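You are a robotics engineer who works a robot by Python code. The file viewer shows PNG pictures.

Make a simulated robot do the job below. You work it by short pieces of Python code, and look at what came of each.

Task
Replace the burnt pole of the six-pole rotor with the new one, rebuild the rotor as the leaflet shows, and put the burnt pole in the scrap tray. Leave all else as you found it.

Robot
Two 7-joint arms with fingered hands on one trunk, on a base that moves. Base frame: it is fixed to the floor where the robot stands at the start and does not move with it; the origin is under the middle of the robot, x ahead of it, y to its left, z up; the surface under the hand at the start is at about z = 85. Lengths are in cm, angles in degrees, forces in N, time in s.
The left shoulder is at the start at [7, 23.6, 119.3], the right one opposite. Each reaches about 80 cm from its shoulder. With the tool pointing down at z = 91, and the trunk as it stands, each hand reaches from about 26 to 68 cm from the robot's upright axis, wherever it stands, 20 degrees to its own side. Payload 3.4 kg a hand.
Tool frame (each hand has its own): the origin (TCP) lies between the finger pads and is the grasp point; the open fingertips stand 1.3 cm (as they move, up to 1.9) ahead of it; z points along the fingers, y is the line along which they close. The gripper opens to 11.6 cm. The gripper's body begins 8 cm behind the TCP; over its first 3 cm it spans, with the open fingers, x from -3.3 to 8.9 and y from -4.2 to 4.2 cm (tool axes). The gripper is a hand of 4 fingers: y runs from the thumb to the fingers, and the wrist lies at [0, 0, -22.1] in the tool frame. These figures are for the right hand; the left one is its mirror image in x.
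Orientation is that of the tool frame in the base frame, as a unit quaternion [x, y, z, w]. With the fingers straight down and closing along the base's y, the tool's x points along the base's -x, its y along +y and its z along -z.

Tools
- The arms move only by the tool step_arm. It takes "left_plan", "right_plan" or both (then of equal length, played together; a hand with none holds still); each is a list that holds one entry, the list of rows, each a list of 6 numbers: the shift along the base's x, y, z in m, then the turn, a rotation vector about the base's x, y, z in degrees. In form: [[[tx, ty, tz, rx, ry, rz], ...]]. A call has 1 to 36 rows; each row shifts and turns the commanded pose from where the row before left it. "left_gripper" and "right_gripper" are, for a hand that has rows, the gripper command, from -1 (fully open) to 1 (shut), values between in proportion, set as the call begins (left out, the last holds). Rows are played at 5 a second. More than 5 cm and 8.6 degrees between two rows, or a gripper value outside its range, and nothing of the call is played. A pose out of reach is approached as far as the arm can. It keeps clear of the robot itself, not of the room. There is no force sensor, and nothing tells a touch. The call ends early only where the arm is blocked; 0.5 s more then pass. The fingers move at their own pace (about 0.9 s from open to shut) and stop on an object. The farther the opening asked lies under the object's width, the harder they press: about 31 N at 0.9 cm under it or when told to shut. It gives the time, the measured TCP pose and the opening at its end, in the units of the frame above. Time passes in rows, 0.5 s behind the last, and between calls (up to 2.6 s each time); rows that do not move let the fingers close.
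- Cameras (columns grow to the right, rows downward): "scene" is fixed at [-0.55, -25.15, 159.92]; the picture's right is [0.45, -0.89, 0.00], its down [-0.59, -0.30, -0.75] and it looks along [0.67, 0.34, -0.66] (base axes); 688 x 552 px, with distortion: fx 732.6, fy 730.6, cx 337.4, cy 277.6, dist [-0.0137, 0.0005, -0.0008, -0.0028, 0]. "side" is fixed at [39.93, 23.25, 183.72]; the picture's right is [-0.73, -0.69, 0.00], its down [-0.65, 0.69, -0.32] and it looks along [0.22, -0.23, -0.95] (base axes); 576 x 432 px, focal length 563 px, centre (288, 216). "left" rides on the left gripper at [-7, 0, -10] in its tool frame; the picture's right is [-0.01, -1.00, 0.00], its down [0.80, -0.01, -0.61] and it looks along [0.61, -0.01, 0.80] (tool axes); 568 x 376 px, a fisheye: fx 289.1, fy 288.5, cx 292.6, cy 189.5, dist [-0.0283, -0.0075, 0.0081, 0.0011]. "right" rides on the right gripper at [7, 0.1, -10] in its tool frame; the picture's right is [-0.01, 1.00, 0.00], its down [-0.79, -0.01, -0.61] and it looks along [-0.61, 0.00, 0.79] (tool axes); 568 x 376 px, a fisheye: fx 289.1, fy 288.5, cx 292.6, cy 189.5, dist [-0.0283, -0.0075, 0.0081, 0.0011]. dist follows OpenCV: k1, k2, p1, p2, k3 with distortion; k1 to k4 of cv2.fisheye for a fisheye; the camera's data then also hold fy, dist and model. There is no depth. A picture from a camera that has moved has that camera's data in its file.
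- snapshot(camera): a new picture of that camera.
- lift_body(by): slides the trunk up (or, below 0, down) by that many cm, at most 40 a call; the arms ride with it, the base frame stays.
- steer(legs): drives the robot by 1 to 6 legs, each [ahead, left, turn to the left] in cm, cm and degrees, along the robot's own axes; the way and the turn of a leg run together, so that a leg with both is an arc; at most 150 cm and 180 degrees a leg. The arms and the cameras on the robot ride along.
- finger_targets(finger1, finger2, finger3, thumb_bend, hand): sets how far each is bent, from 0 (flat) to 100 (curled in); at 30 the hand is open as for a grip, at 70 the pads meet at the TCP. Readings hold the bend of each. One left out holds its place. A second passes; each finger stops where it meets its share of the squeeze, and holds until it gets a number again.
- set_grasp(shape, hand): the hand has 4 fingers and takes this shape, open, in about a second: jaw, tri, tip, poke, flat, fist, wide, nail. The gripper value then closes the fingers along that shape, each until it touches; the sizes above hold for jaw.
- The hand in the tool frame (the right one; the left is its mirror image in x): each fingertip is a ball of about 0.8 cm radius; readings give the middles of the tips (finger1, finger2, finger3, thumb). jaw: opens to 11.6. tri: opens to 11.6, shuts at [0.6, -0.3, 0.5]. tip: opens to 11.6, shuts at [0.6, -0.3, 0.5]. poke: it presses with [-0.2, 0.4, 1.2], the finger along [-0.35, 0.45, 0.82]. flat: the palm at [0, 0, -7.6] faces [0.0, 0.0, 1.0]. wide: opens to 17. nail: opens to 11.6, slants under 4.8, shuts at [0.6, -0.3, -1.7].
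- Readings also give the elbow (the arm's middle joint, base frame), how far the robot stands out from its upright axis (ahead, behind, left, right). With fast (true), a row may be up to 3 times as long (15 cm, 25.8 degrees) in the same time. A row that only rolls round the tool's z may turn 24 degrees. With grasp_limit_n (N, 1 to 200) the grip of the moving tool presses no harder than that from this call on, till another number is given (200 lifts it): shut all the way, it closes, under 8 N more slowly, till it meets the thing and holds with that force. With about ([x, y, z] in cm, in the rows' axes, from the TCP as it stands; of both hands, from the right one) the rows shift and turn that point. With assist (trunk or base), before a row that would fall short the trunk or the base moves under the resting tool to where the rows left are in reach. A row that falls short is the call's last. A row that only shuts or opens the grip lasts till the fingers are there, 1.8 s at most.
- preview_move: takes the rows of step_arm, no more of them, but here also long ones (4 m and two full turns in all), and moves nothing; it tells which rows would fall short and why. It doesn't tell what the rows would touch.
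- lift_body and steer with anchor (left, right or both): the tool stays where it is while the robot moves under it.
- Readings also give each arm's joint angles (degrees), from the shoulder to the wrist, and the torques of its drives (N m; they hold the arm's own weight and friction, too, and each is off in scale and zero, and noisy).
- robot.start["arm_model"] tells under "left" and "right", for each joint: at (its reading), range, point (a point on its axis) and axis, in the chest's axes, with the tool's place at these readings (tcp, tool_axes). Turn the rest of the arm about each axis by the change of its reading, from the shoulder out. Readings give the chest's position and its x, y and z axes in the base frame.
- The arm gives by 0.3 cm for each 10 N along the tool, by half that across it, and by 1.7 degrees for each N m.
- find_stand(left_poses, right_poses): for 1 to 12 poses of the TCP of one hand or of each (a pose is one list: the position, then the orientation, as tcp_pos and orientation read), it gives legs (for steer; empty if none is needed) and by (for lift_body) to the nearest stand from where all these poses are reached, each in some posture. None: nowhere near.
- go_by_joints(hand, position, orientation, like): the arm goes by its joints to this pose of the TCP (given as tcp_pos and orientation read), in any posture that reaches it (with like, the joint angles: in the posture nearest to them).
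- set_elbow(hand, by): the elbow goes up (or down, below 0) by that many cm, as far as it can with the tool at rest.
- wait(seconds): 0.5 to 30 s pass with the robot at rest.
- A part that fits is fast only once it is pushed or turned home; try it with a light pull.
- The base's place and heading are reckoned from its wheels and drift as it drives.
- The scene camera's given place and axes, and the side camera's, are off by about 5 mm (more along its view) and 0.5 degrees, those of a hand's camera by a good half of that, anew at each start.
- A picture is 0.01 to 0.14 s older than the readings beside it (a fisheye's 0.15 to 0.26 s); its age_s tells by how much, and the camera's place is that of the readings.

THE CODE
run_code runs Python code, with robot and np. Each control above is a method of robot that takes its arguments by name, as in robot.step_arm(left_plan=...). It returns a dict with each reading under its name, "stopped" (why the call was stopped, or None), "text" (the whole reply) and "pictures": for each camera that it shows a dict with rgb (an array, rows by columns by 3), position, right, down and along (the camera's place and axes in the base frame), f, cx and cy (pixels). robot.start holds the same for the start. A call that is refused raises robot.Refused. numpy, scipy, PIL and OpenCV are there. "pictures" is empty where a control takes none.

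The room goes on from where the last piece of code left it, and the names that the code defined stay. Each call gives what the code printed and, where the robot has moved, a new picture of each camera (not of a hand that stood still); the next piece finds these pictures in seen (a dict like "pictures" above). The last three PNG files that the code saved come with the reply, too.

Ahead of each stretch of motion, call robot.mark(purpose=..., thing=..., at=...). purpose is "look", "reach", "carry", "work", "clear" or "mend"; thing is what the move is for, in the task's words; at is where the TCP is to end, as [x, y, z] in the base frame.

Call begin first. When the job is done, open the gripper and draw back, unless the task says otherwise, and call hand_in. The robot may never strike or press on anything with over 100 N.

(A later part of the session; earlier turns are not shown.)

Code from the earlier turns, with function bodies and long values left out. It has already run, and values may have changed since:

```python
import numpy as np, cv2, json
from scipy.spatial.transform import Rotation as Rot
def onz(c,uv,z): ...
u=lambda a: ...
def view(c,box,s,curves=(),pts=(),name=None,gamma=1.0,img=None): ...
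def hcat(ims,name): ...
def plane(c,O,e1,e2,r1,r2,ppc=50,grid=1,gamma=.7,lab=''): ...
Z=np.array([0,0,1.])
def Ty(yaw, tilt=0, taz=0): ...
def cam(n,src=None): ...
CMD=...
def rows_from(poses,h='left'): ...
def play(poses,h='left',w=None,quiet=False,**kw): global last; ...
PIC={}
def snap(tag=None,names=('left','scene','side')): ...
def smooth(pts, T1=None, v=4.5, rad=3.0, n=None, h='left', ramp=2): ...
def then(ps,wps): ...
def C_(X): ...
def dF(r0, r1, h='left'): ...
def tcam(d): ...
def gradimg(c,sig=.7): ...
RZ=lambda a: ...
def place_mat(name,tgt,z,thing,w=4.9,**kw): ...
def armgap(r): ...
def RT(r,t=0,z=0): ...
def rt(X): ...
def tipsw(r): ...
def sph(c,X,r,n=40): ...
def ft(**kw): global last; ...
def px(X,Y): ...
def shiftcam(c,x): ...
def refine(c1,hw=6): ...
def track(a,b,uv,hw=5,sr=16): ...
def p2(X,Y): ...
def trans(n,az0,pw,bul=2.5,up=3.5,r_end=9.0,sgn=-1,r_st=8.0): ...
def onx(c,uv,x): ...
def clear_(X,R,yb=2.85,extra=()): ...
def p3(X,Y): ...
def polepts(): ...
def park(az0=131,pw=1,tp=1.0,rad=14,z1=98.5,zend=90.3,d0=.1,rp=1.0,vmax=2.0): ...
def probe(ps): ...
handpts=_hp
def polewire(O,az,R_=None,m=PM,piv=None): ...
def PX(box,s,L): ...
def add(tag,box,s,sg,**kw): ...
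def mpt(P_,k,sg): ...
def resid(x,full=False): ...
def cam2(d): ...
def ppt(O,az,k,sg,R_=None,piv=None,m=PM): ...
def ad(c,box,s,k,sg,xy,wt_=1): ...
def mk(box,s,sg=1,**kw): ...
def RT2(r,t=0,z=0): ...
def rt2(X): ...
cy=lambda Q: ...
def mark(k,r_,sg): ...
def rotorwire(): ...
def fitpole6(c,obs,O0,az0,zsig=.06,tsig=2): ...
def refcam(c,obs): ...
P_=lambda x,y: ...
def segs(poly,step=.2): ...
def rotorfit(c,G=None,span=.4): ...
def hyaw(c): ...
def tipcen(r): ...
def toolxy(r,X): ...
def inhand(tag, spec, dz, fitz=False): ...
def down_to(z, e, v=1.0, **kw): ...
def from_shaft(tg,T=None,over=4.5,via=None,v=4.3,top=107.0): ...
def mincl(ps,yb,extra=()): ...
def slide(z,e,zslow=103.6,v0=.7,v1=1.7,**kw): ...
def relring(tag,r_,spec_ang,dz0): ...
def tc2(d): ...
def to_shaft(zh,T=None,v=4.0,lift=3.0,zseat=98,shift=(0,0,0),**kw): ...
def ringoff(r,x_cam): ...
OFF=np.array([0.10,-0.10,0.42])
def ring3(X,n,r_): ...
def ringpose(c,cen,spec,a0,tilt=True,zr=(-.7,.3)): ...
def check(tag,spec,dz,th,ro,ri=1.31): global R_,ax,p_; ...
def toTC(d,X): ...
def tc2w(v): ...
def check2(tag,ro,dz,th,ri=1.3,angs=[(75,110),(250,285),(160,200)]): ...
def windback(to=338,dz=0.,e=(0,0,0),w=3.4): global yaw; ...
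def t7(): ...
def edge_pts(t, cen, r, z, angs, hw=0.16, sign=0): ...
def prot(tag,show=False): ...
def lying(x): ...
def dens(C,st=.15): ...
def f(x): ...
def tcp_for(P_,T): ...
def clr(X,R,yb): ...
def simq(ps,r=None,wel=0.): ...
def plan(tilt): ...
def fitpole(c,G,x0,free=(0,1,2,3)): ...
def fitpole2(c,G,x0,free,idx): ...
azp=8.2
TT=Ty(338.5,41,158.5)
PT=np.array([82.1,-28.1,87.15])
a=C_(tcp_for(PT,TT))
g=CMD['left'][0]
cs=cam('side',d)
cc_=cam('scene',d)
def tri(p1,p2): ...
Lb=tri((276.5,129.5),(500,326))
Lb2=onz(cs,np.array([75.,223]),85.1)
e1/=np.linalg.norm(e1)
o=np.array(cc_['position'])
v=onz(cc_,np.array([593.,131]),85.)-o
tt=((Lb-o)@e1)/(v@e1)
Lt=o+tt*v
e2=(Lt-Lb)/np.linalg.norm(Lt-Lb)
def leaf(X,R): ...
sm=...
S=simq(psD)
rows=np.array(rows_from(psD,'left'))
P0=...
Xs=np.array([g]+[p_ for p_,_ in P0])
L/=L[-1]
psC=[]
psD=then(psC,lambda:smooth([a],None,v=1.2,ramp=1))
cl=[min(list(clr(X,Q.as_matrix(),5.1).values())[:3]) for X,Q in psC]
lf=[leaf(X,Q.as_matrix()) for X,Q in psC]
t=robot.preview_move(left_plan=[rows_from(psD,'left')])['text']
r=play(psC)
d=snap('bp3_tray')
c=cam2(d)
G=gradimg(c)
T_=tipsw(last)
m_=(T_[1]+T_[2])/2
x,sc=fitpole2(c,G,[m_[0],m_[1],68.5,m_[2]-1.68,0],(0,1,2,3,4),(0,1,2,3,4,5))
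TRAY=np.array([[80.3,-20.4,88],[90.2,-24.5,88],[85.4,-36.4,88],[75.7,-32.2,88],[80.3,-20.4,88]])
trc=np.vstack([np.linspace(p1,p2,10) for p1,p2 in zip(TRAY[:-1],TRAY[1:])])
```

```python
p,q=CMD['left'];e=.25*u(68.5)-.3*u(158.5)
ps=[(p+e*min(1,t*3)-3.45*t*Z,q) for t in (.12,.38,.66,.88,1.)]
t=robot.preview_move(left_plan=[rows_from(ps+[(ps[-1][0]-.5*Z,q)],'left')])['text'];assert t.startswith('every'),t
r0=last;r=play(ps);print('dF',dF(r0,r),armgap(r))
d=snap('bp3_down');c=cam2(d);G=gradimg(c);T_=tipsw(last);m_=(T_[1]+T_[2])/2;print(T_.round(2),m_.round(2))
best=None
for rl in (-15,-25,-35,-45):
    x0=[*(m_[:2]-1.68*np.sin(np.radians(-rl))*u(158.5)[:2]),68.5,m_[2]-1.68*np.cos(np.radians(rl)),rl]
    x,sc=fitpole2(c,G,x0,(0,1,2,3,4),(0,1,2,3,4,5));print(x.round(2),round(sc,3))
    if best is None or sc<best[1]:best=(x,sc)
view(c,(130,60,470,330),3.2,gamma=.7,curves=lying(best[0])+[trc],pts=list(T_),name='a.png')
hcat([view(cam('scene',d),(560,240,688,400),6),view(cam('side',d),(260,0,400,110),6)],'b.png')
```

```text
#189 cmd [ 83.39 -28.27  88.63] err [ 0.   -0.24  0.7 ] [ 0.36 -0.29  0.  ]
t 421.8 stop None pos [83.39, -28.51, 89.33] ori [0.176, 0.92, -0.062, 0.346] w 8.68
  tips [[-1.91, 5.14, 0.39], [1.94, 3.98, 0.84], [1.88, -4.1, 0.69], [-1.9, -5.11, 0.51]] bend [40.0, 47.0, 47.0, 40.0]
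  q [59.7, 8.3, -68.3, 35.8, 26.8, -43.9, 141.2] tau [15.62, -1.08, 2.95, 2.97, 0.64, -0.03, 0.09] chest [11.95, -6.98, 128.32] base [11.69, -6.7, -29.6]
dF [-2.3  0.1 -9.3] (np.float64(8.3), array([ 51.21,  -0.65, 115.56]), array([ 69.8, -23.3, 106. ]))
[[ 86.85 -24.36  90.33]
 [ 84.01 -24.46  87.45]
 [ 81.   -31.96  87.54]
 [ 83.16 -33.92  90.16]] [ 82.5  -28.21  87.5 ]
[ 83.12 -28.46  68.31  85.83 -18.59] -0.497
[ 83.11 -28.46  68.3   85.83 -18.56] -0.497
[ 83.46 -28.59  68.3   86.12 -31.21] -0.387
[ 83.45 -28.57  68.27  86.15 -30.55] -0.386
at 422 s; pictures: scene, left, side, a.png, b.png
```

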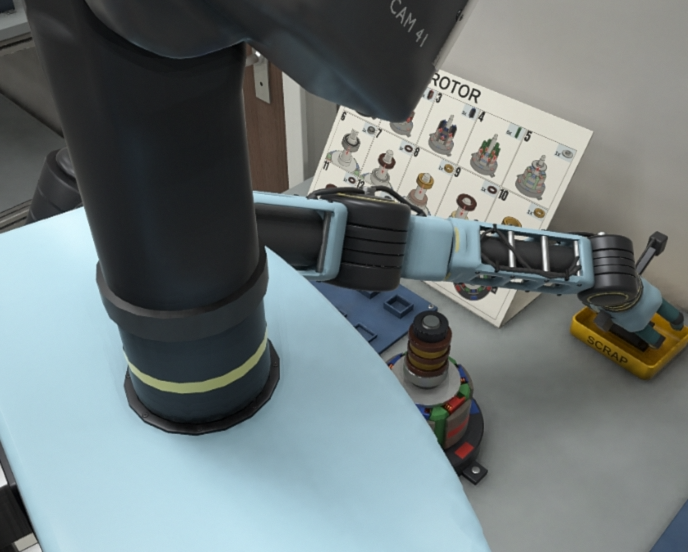

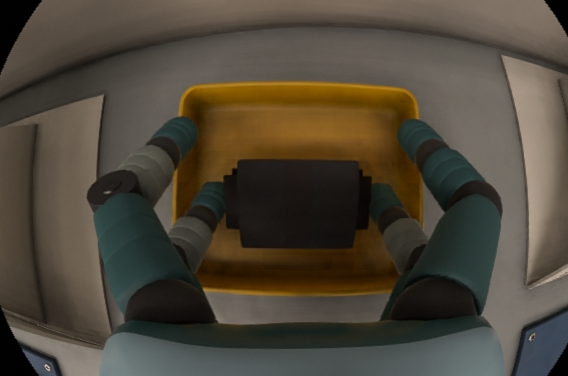

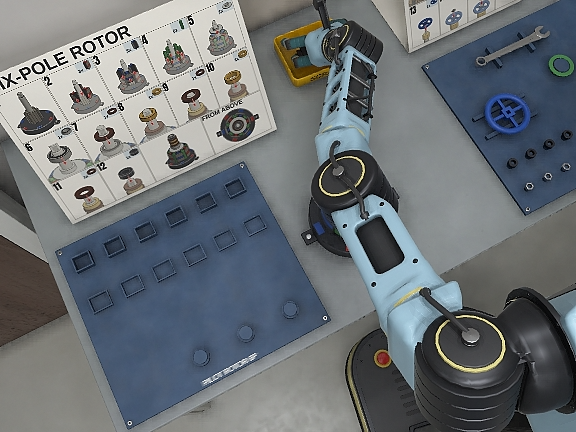

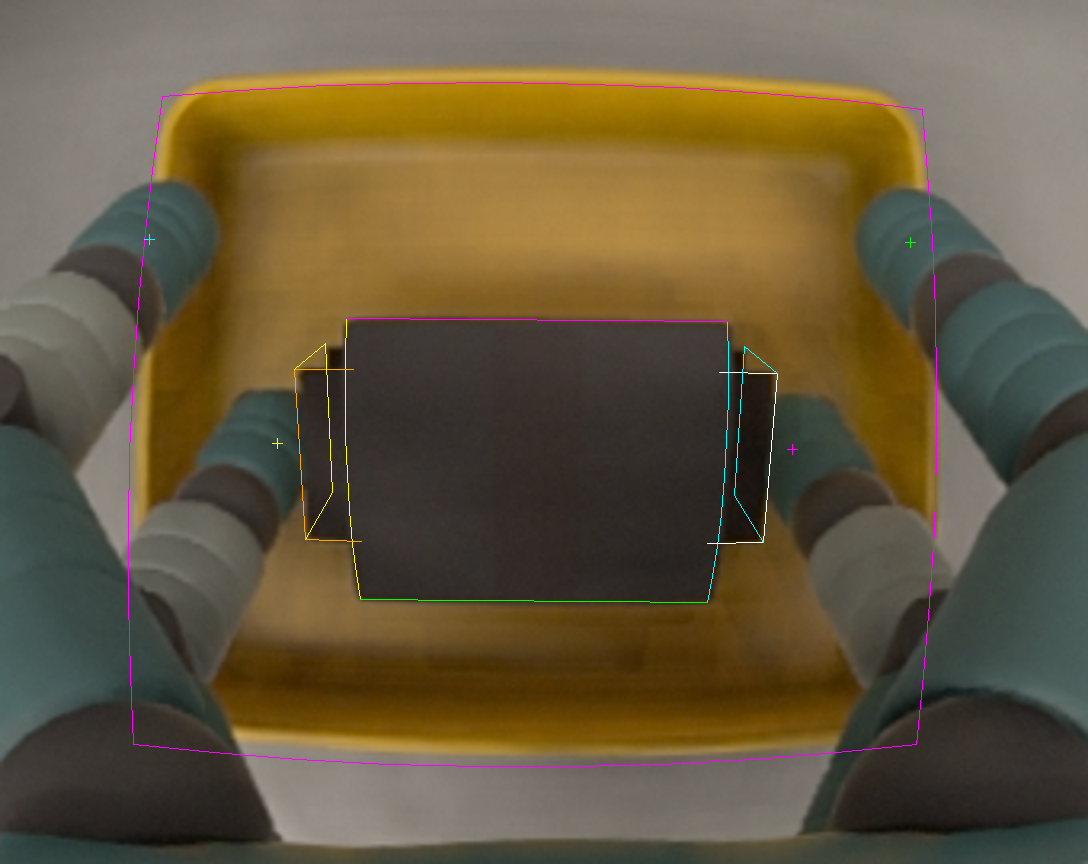

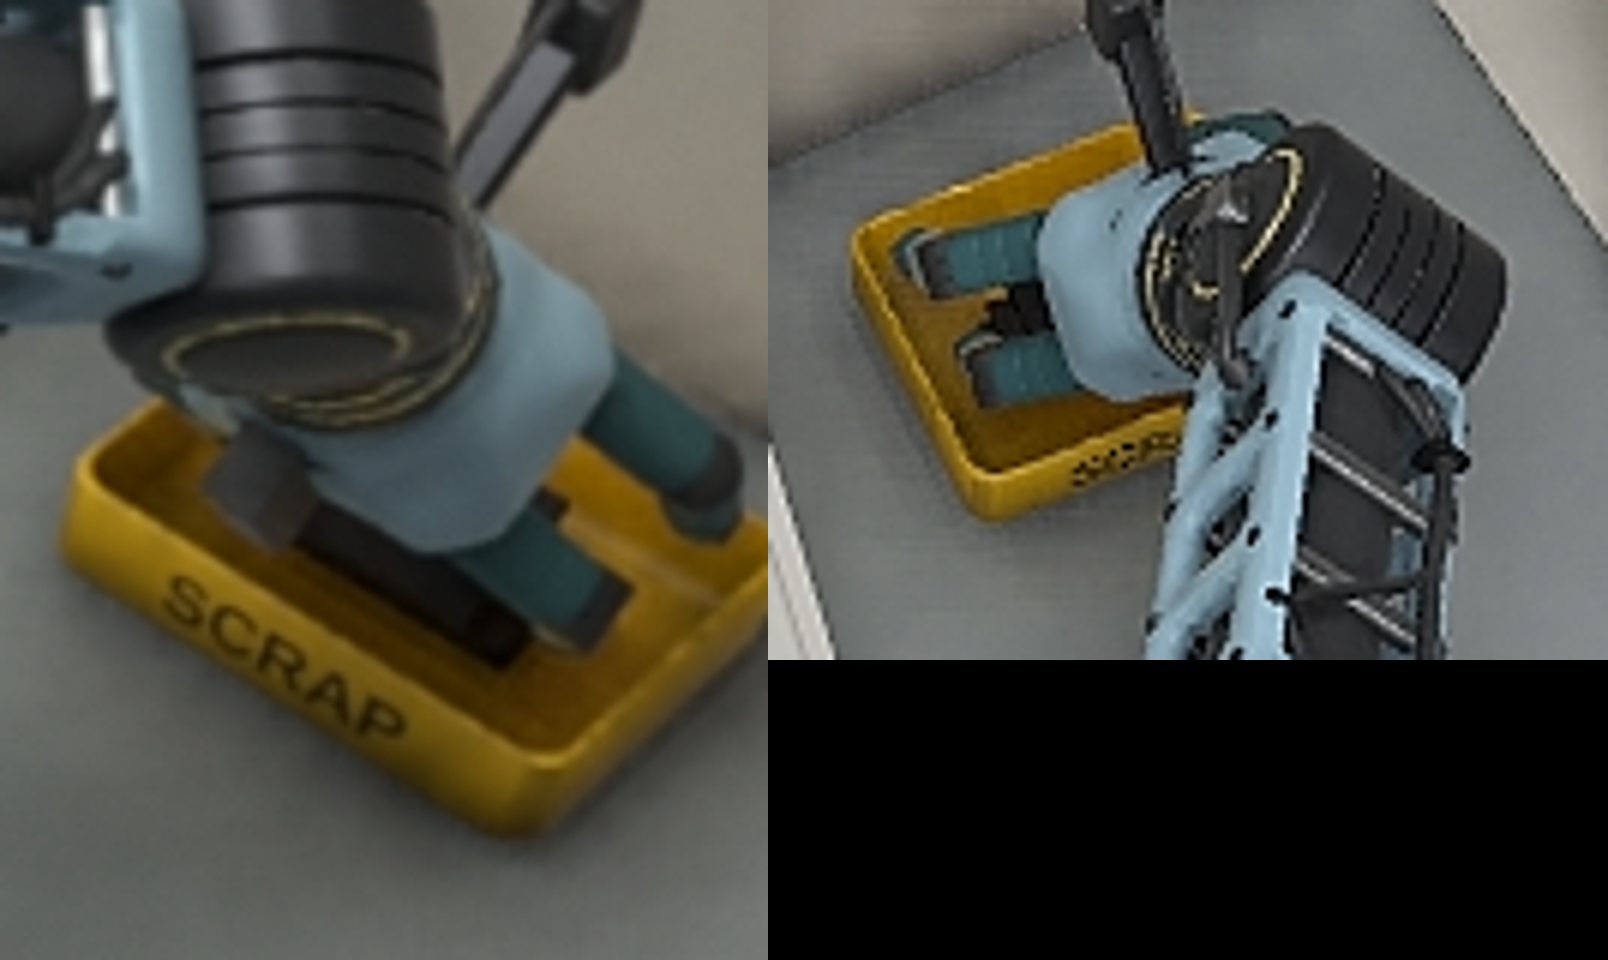

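```python
robot.mark(purpose='clear',thing='burnt pole',at=[64,-20,113])
p,q=CMD['left']
psU=smooth([p+[-.3,.1,5.0],p+[-4,1.2,10.],C_([64,-20,113])],Ty(330,22,150),v=3.6,rad=[2.,5],ramp=3)
# keep the hand's heading till the fingers are out of the tray
Q1=psU[-1][1];n=len(psU);rv=(Q1*q.inv()).as_rotvec()
psU=[(X,Rot.from_rotvec(rv*sm((i-1)/(n-2)))*q) for i,(X,_) in enumerate(psU)]
S=simq(psU)
for (X,Q),s in zip(psU,S):print((X+OFF).round(1),s[0].round(0),'gap %.1f'%s[3],list(clr(X,Q.as_matrix(),6.6).values()),'leaflet',leaf(X,Q.as_matrix()))
t=robot.preview_move(left_plan=[rows_from(psU,'left')])['text'];assert t.startswith('every'),t
r=ft(finger2=44,finger3=44)
d=snap('bp3_rel');view(cam2(d),(130,60,470,330),3.2,gamma=.6,name='a.png')
```

```text
[ 83.3 -28.3  89.9] [ 60.   9. -68.  36.  27. -44. 141.] gap 8.2 [13.6, 14.4, 14.0, 17.0, 87.0] leaflet 5.6
[ 83.2 -28.3  91.6] [ 60.  11. -68.  42.  28. -48. 141.] gap 9.0 [13.7, 15.3, 14.9, 17.7, 88.6] leaflet 5.1
[ 82.8 -28.1  94. ] [ 61.  15. -67.  50.  29. -53. 141.] gap 10.3 [14.1, 16.6, 16.4, 18.9, 91.1] leaflet 4.6
[ 81.1 -27.6  96.8] [ 61.  20. -66.  61.  30. -61. 142.] gap 11.8 [14.0, 17.9, 17.1, 19.5, 93.8] leaflet 4.7
[ 79.  -26.9  99.2] [ 61.  24. -65.  71.  32. -68. 143.] gap 13.2 [14.3, 17.5, 17.1, 19.9, 96.3] leaflet 5.5
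[ 76.7 -25.9 101.4] [ 62.  27. -64.  80.  35. -74. 143.] gap 14.6 [14.8, 17.3, 16.9, 20.7, 98.5] leaflet 7.1
[ 74.4 -24.8 103.5] [ 62.  30. -63.  87.  39. -80. 143.] gap 16.1 [13.9, 17.0, 17.0, 20.5, 100.6] leaflet 8.9
[ 72.1 -23.8 105.6] [ 63.  32. -61.  93.  43. -86. 143.] gap 17.7 [13.3, 17.5, 17.4, 20.3, 102.8] leaflet 11.1
[ 69.8 -22.7 107.7] [ 64.  34. -59.  98.  47. -92. 144.] gap 19.2 [12.8, 17.0, 16.6, 20.4, 104.9] leaflet 13.2
[ 67.5 -21.6 109.8] [ 65.  36. -57. 103.  51. -97. 145.] gap 20.7 [13.0, 16.5, 16.4, 21.0, 107.1] leaflet 15.7
[ 65.7 -20.8 111.4] [  66.   36.  -56.  106.   55. -101.  146.] gap 21.8 [12.5, 16.3, 16.5, 21.8, 108.7] leaflet 17.7
[ 64.6 -20.3 112.5] [  67.   36.  -55.  108.   57. -103.  146.] gap 22.5 [11.9, 16.4, 16.7, 22.5, 109.8] leaflet 19.1
[ 64. -20. 113.] [  67.   37.  -54.  109.   58. -105.  147.] gap 22.9 [11.6, 16.5, 16.9, 22.8, 110.3] leaflet 19.8
t 423.0 stop None pos [83.49, -28.45, 89.03] ori [0.176, 0.92, -0.062, 0.345] w 8.68
  tips [[-1.91, 5.14, 0.39], [1.89, 4.67, 0.54], [1.86, -4.57, 0.5], [-1.9, -5.11, 0.51]] bend [40.0, 44.0, 44.0, 40.0]
  q [59.6, 8.1, -68.4, 35.4, 26.8, -43.7, 141.2] tau [19.8, -0.71, 4.16, 4.05, -0.01, 0.53, 0.17] chest [12.02, -7.1, 128.43] base [11.69, -6.7, -29.6]
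at 423 s; pictures: scene, left, side, a.png
```

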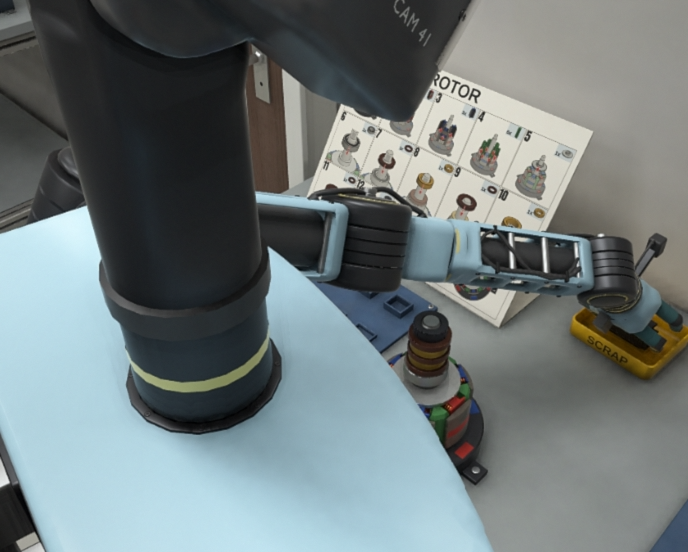

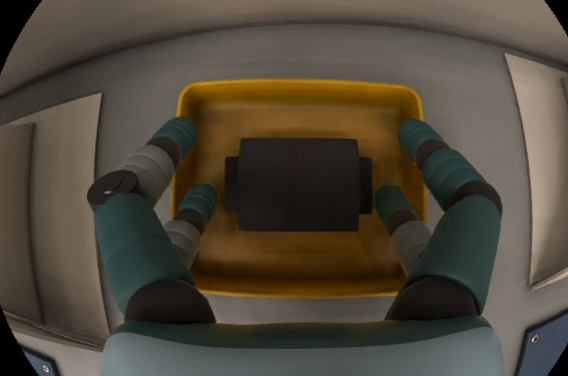

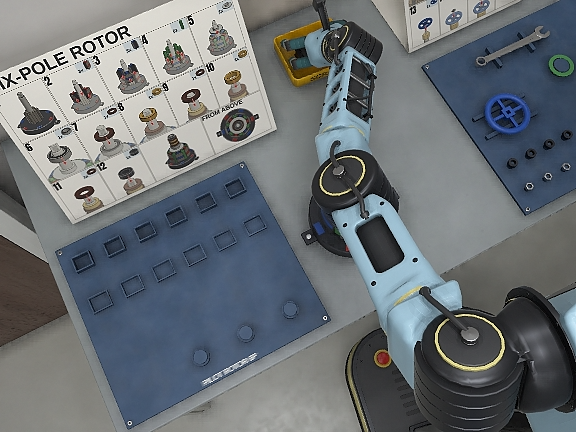

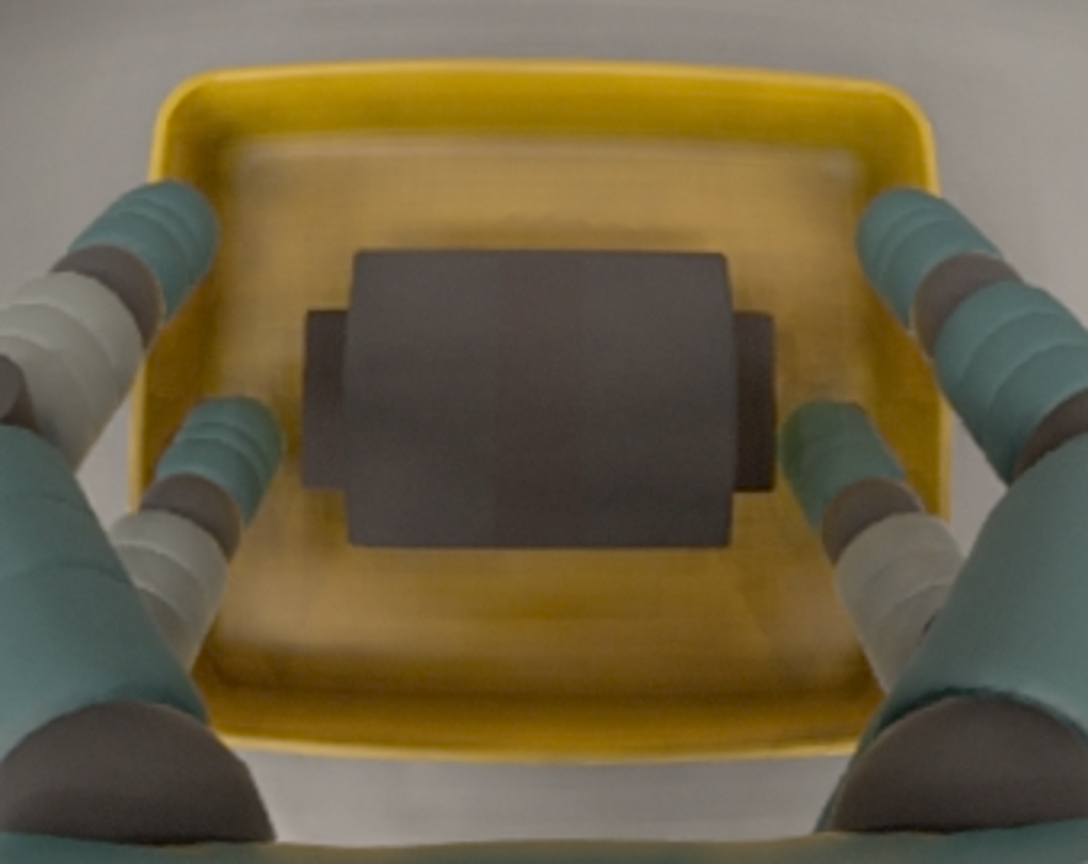

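```python
robot.mark(purpose='clear',thing='burnt pole',at=[64,-20,113])
r=play(psU[:3]);r=play(psU[3:],w=11.6)
d=snap('final',names=('left','scene','side','right'))
hcat([view(cam('scene',s),(290,130,688,500),2.1) for s in (robot.start['pictures'],d)],'a.png')
hcat([view(cam('side',s),(0,0,576,432),1.5) for s in (robot.start['pictures'],d)],'b.png')
cs=cam('side',PIC['bp3_over']);c0=cam('side',robot.start['pictures'])
hcat([plane(c_,[0,0,95],[1,0,0],[0,1,0],(43,65),(-18,4),ppc=34,grid=0,gamma=.7) for c_ in (c0,cs)],'c.png')
```

```text
#191 cmd [ 82.82 -28.09  93.54] err [-0.16 -0.09  0.46] [ 0.26 -0.27 -0.19]
t 424.3 stop None pos [82.66, -28.18, 94.0] ori [0.179, 0.92, -0.063, 0.342] w 8.68
  tips [[-1.91, 5.14, 0.39], [1.89, 4.67, 0.54], [1.86, -4.57, 0.5], [-1.9, -5.11, 0.51]] bend [40.0, 44.0, 44.0, 40.0]
  q [61.3, 16.2, -68.7, 52.3, 29.0, -54.2, 142.9] tau [19.19, -0.2, 5.63, 4.15, -0.09, 0.43, 0.15] chest [11.99, -7.08, 128.44] base [11.69, -6.7, -29.6]
#192 cmd [ 64.03 -19.94 112.55] err [ 0.09 -0.08  0.61] [ 0.43 -0.46 -0.14]
t 427.3 stop None pos [64.12, -20.02, 113.16] ori [0.256, 0.947, -0.045, 0.187] w 11.58
  tips [[-1.88, 6.6, 0.33], [1.92, 6.58, 0.53], [1.95, -6.61, 0.49], [-1.93, -6.64, 0.52]] bend [30.0, 30.0, 30.0, 30.0]
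  q [68.7, 37.4, -55.5, 109.9, 59.3, -104.6, 147.4] tau [14.87, 0.06, 7.6, 2.29, 0.02, 0.38, 0.05] chest [11.95, -7.02, 128.3] base [11.69, -6.7, -29.6]
at 427 s; pictures: scene, left, side, a.png, b.png, c.png
```

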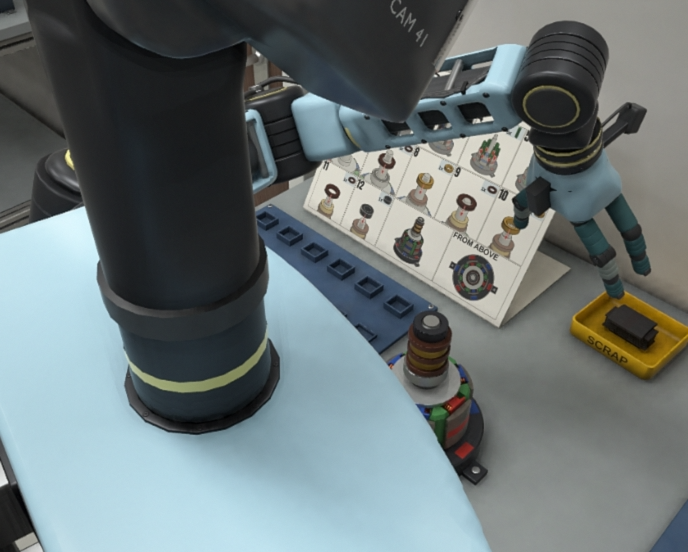

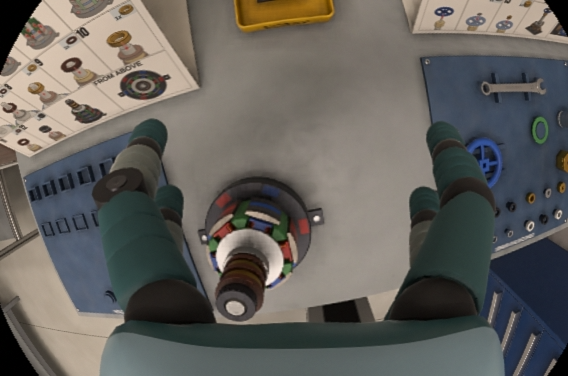

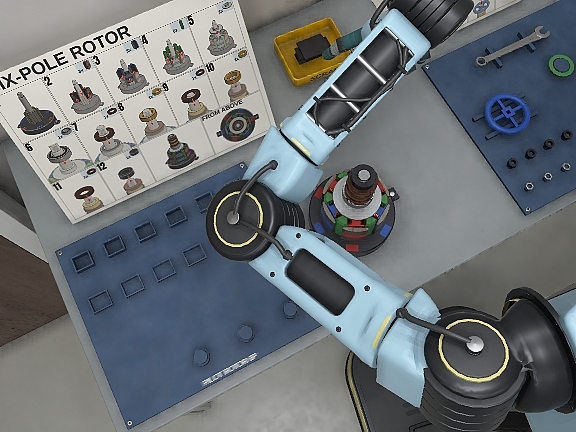

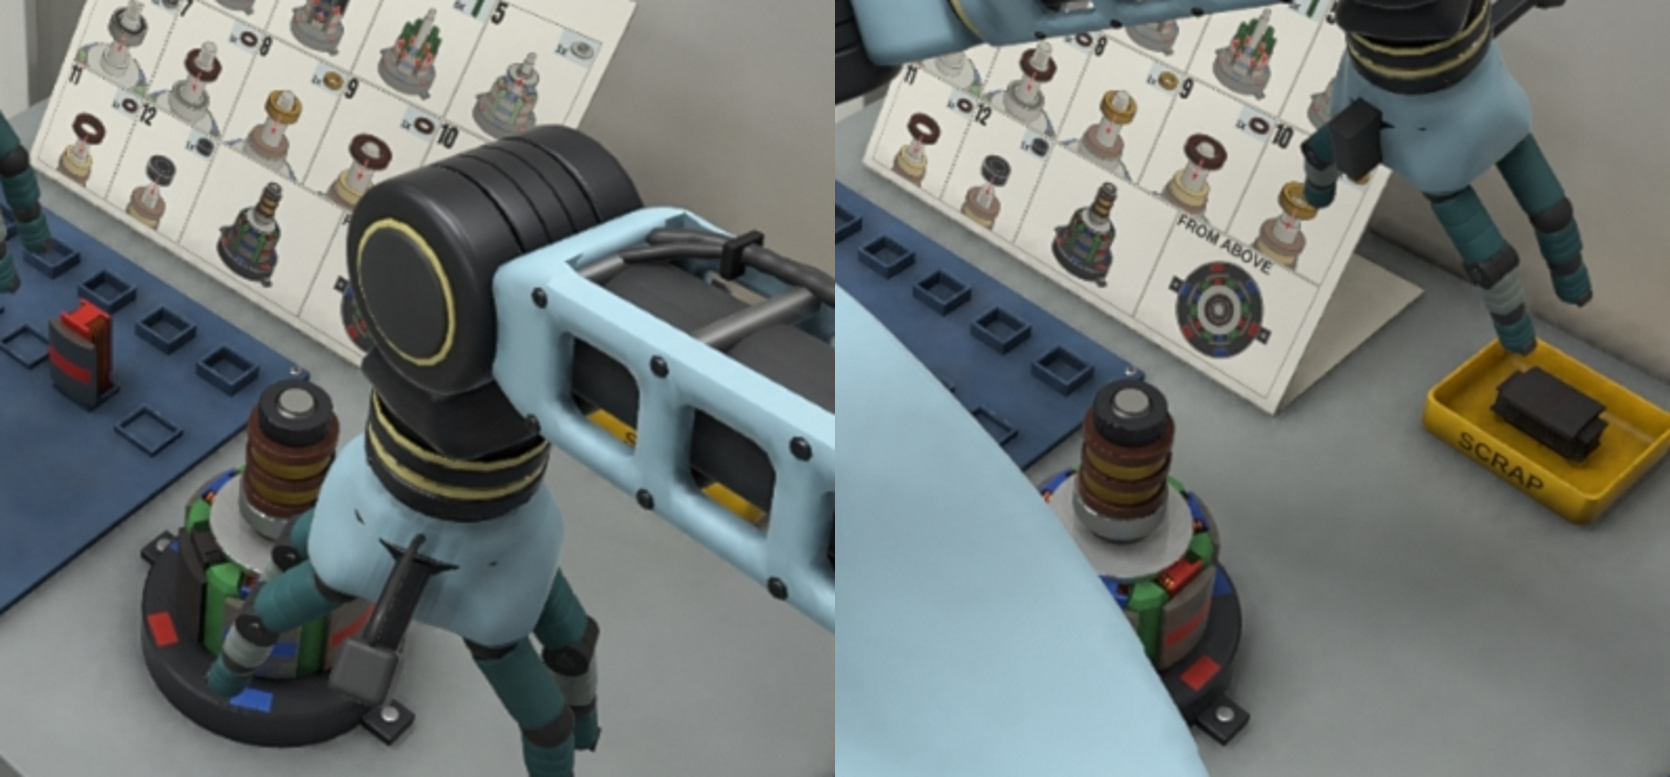

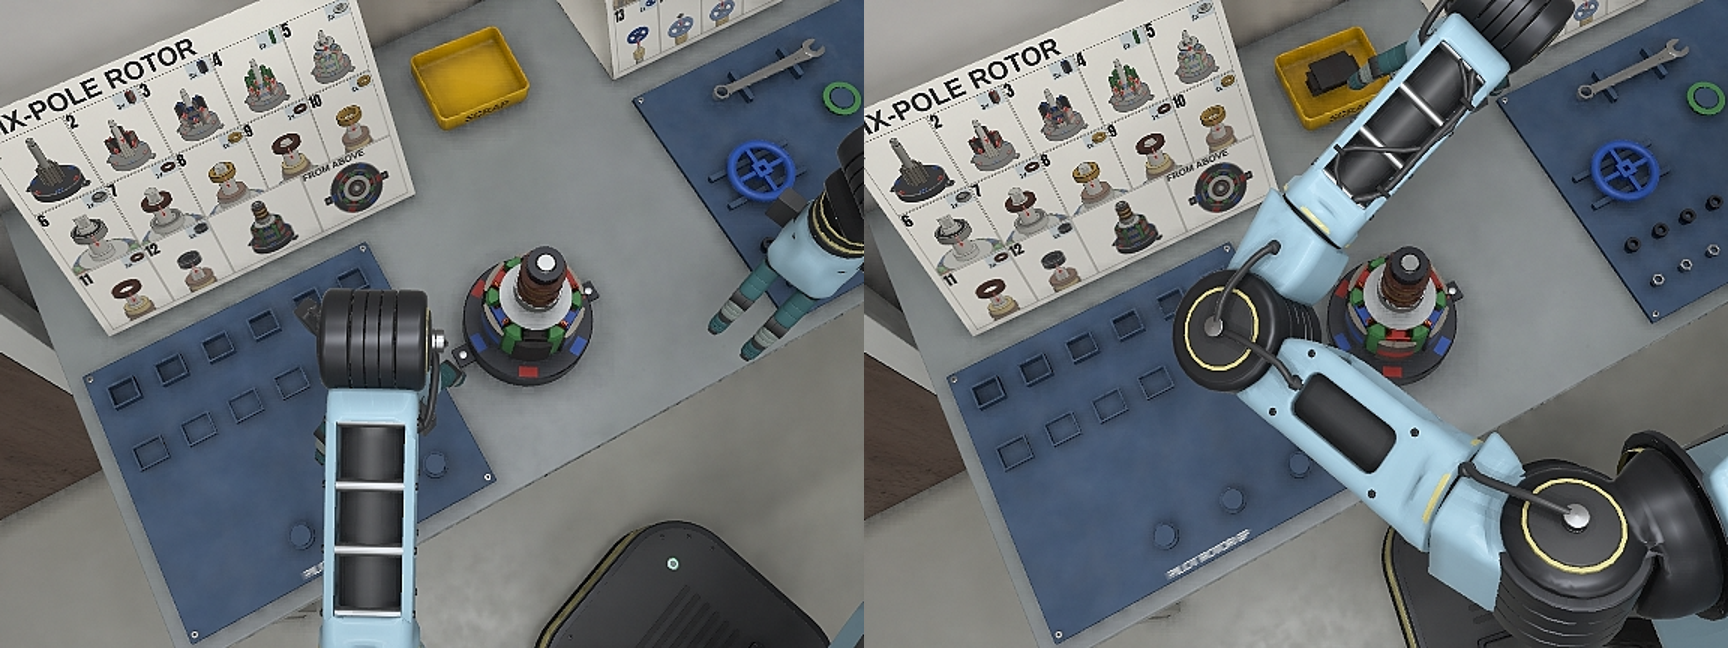

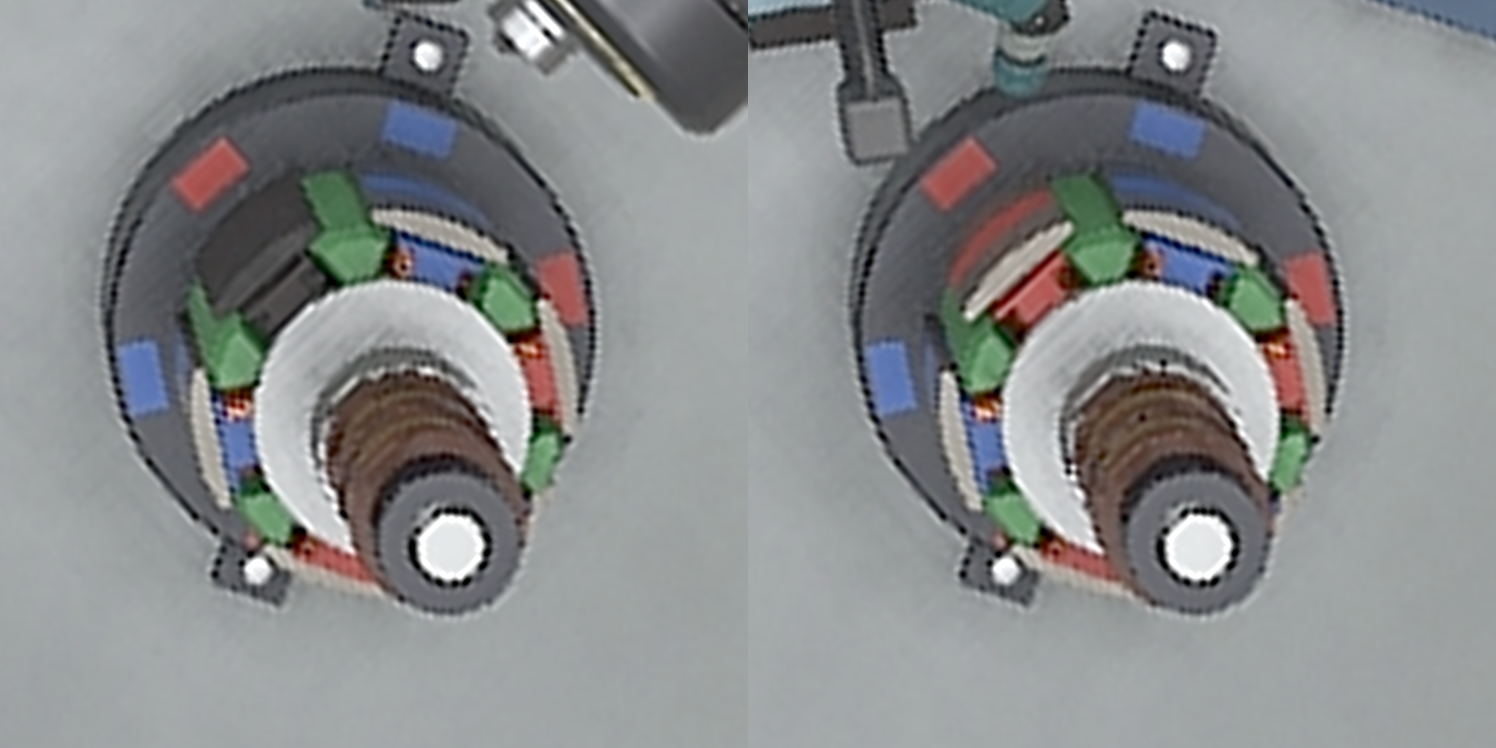

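Request:
hand_in()

```text
Handed in.
```

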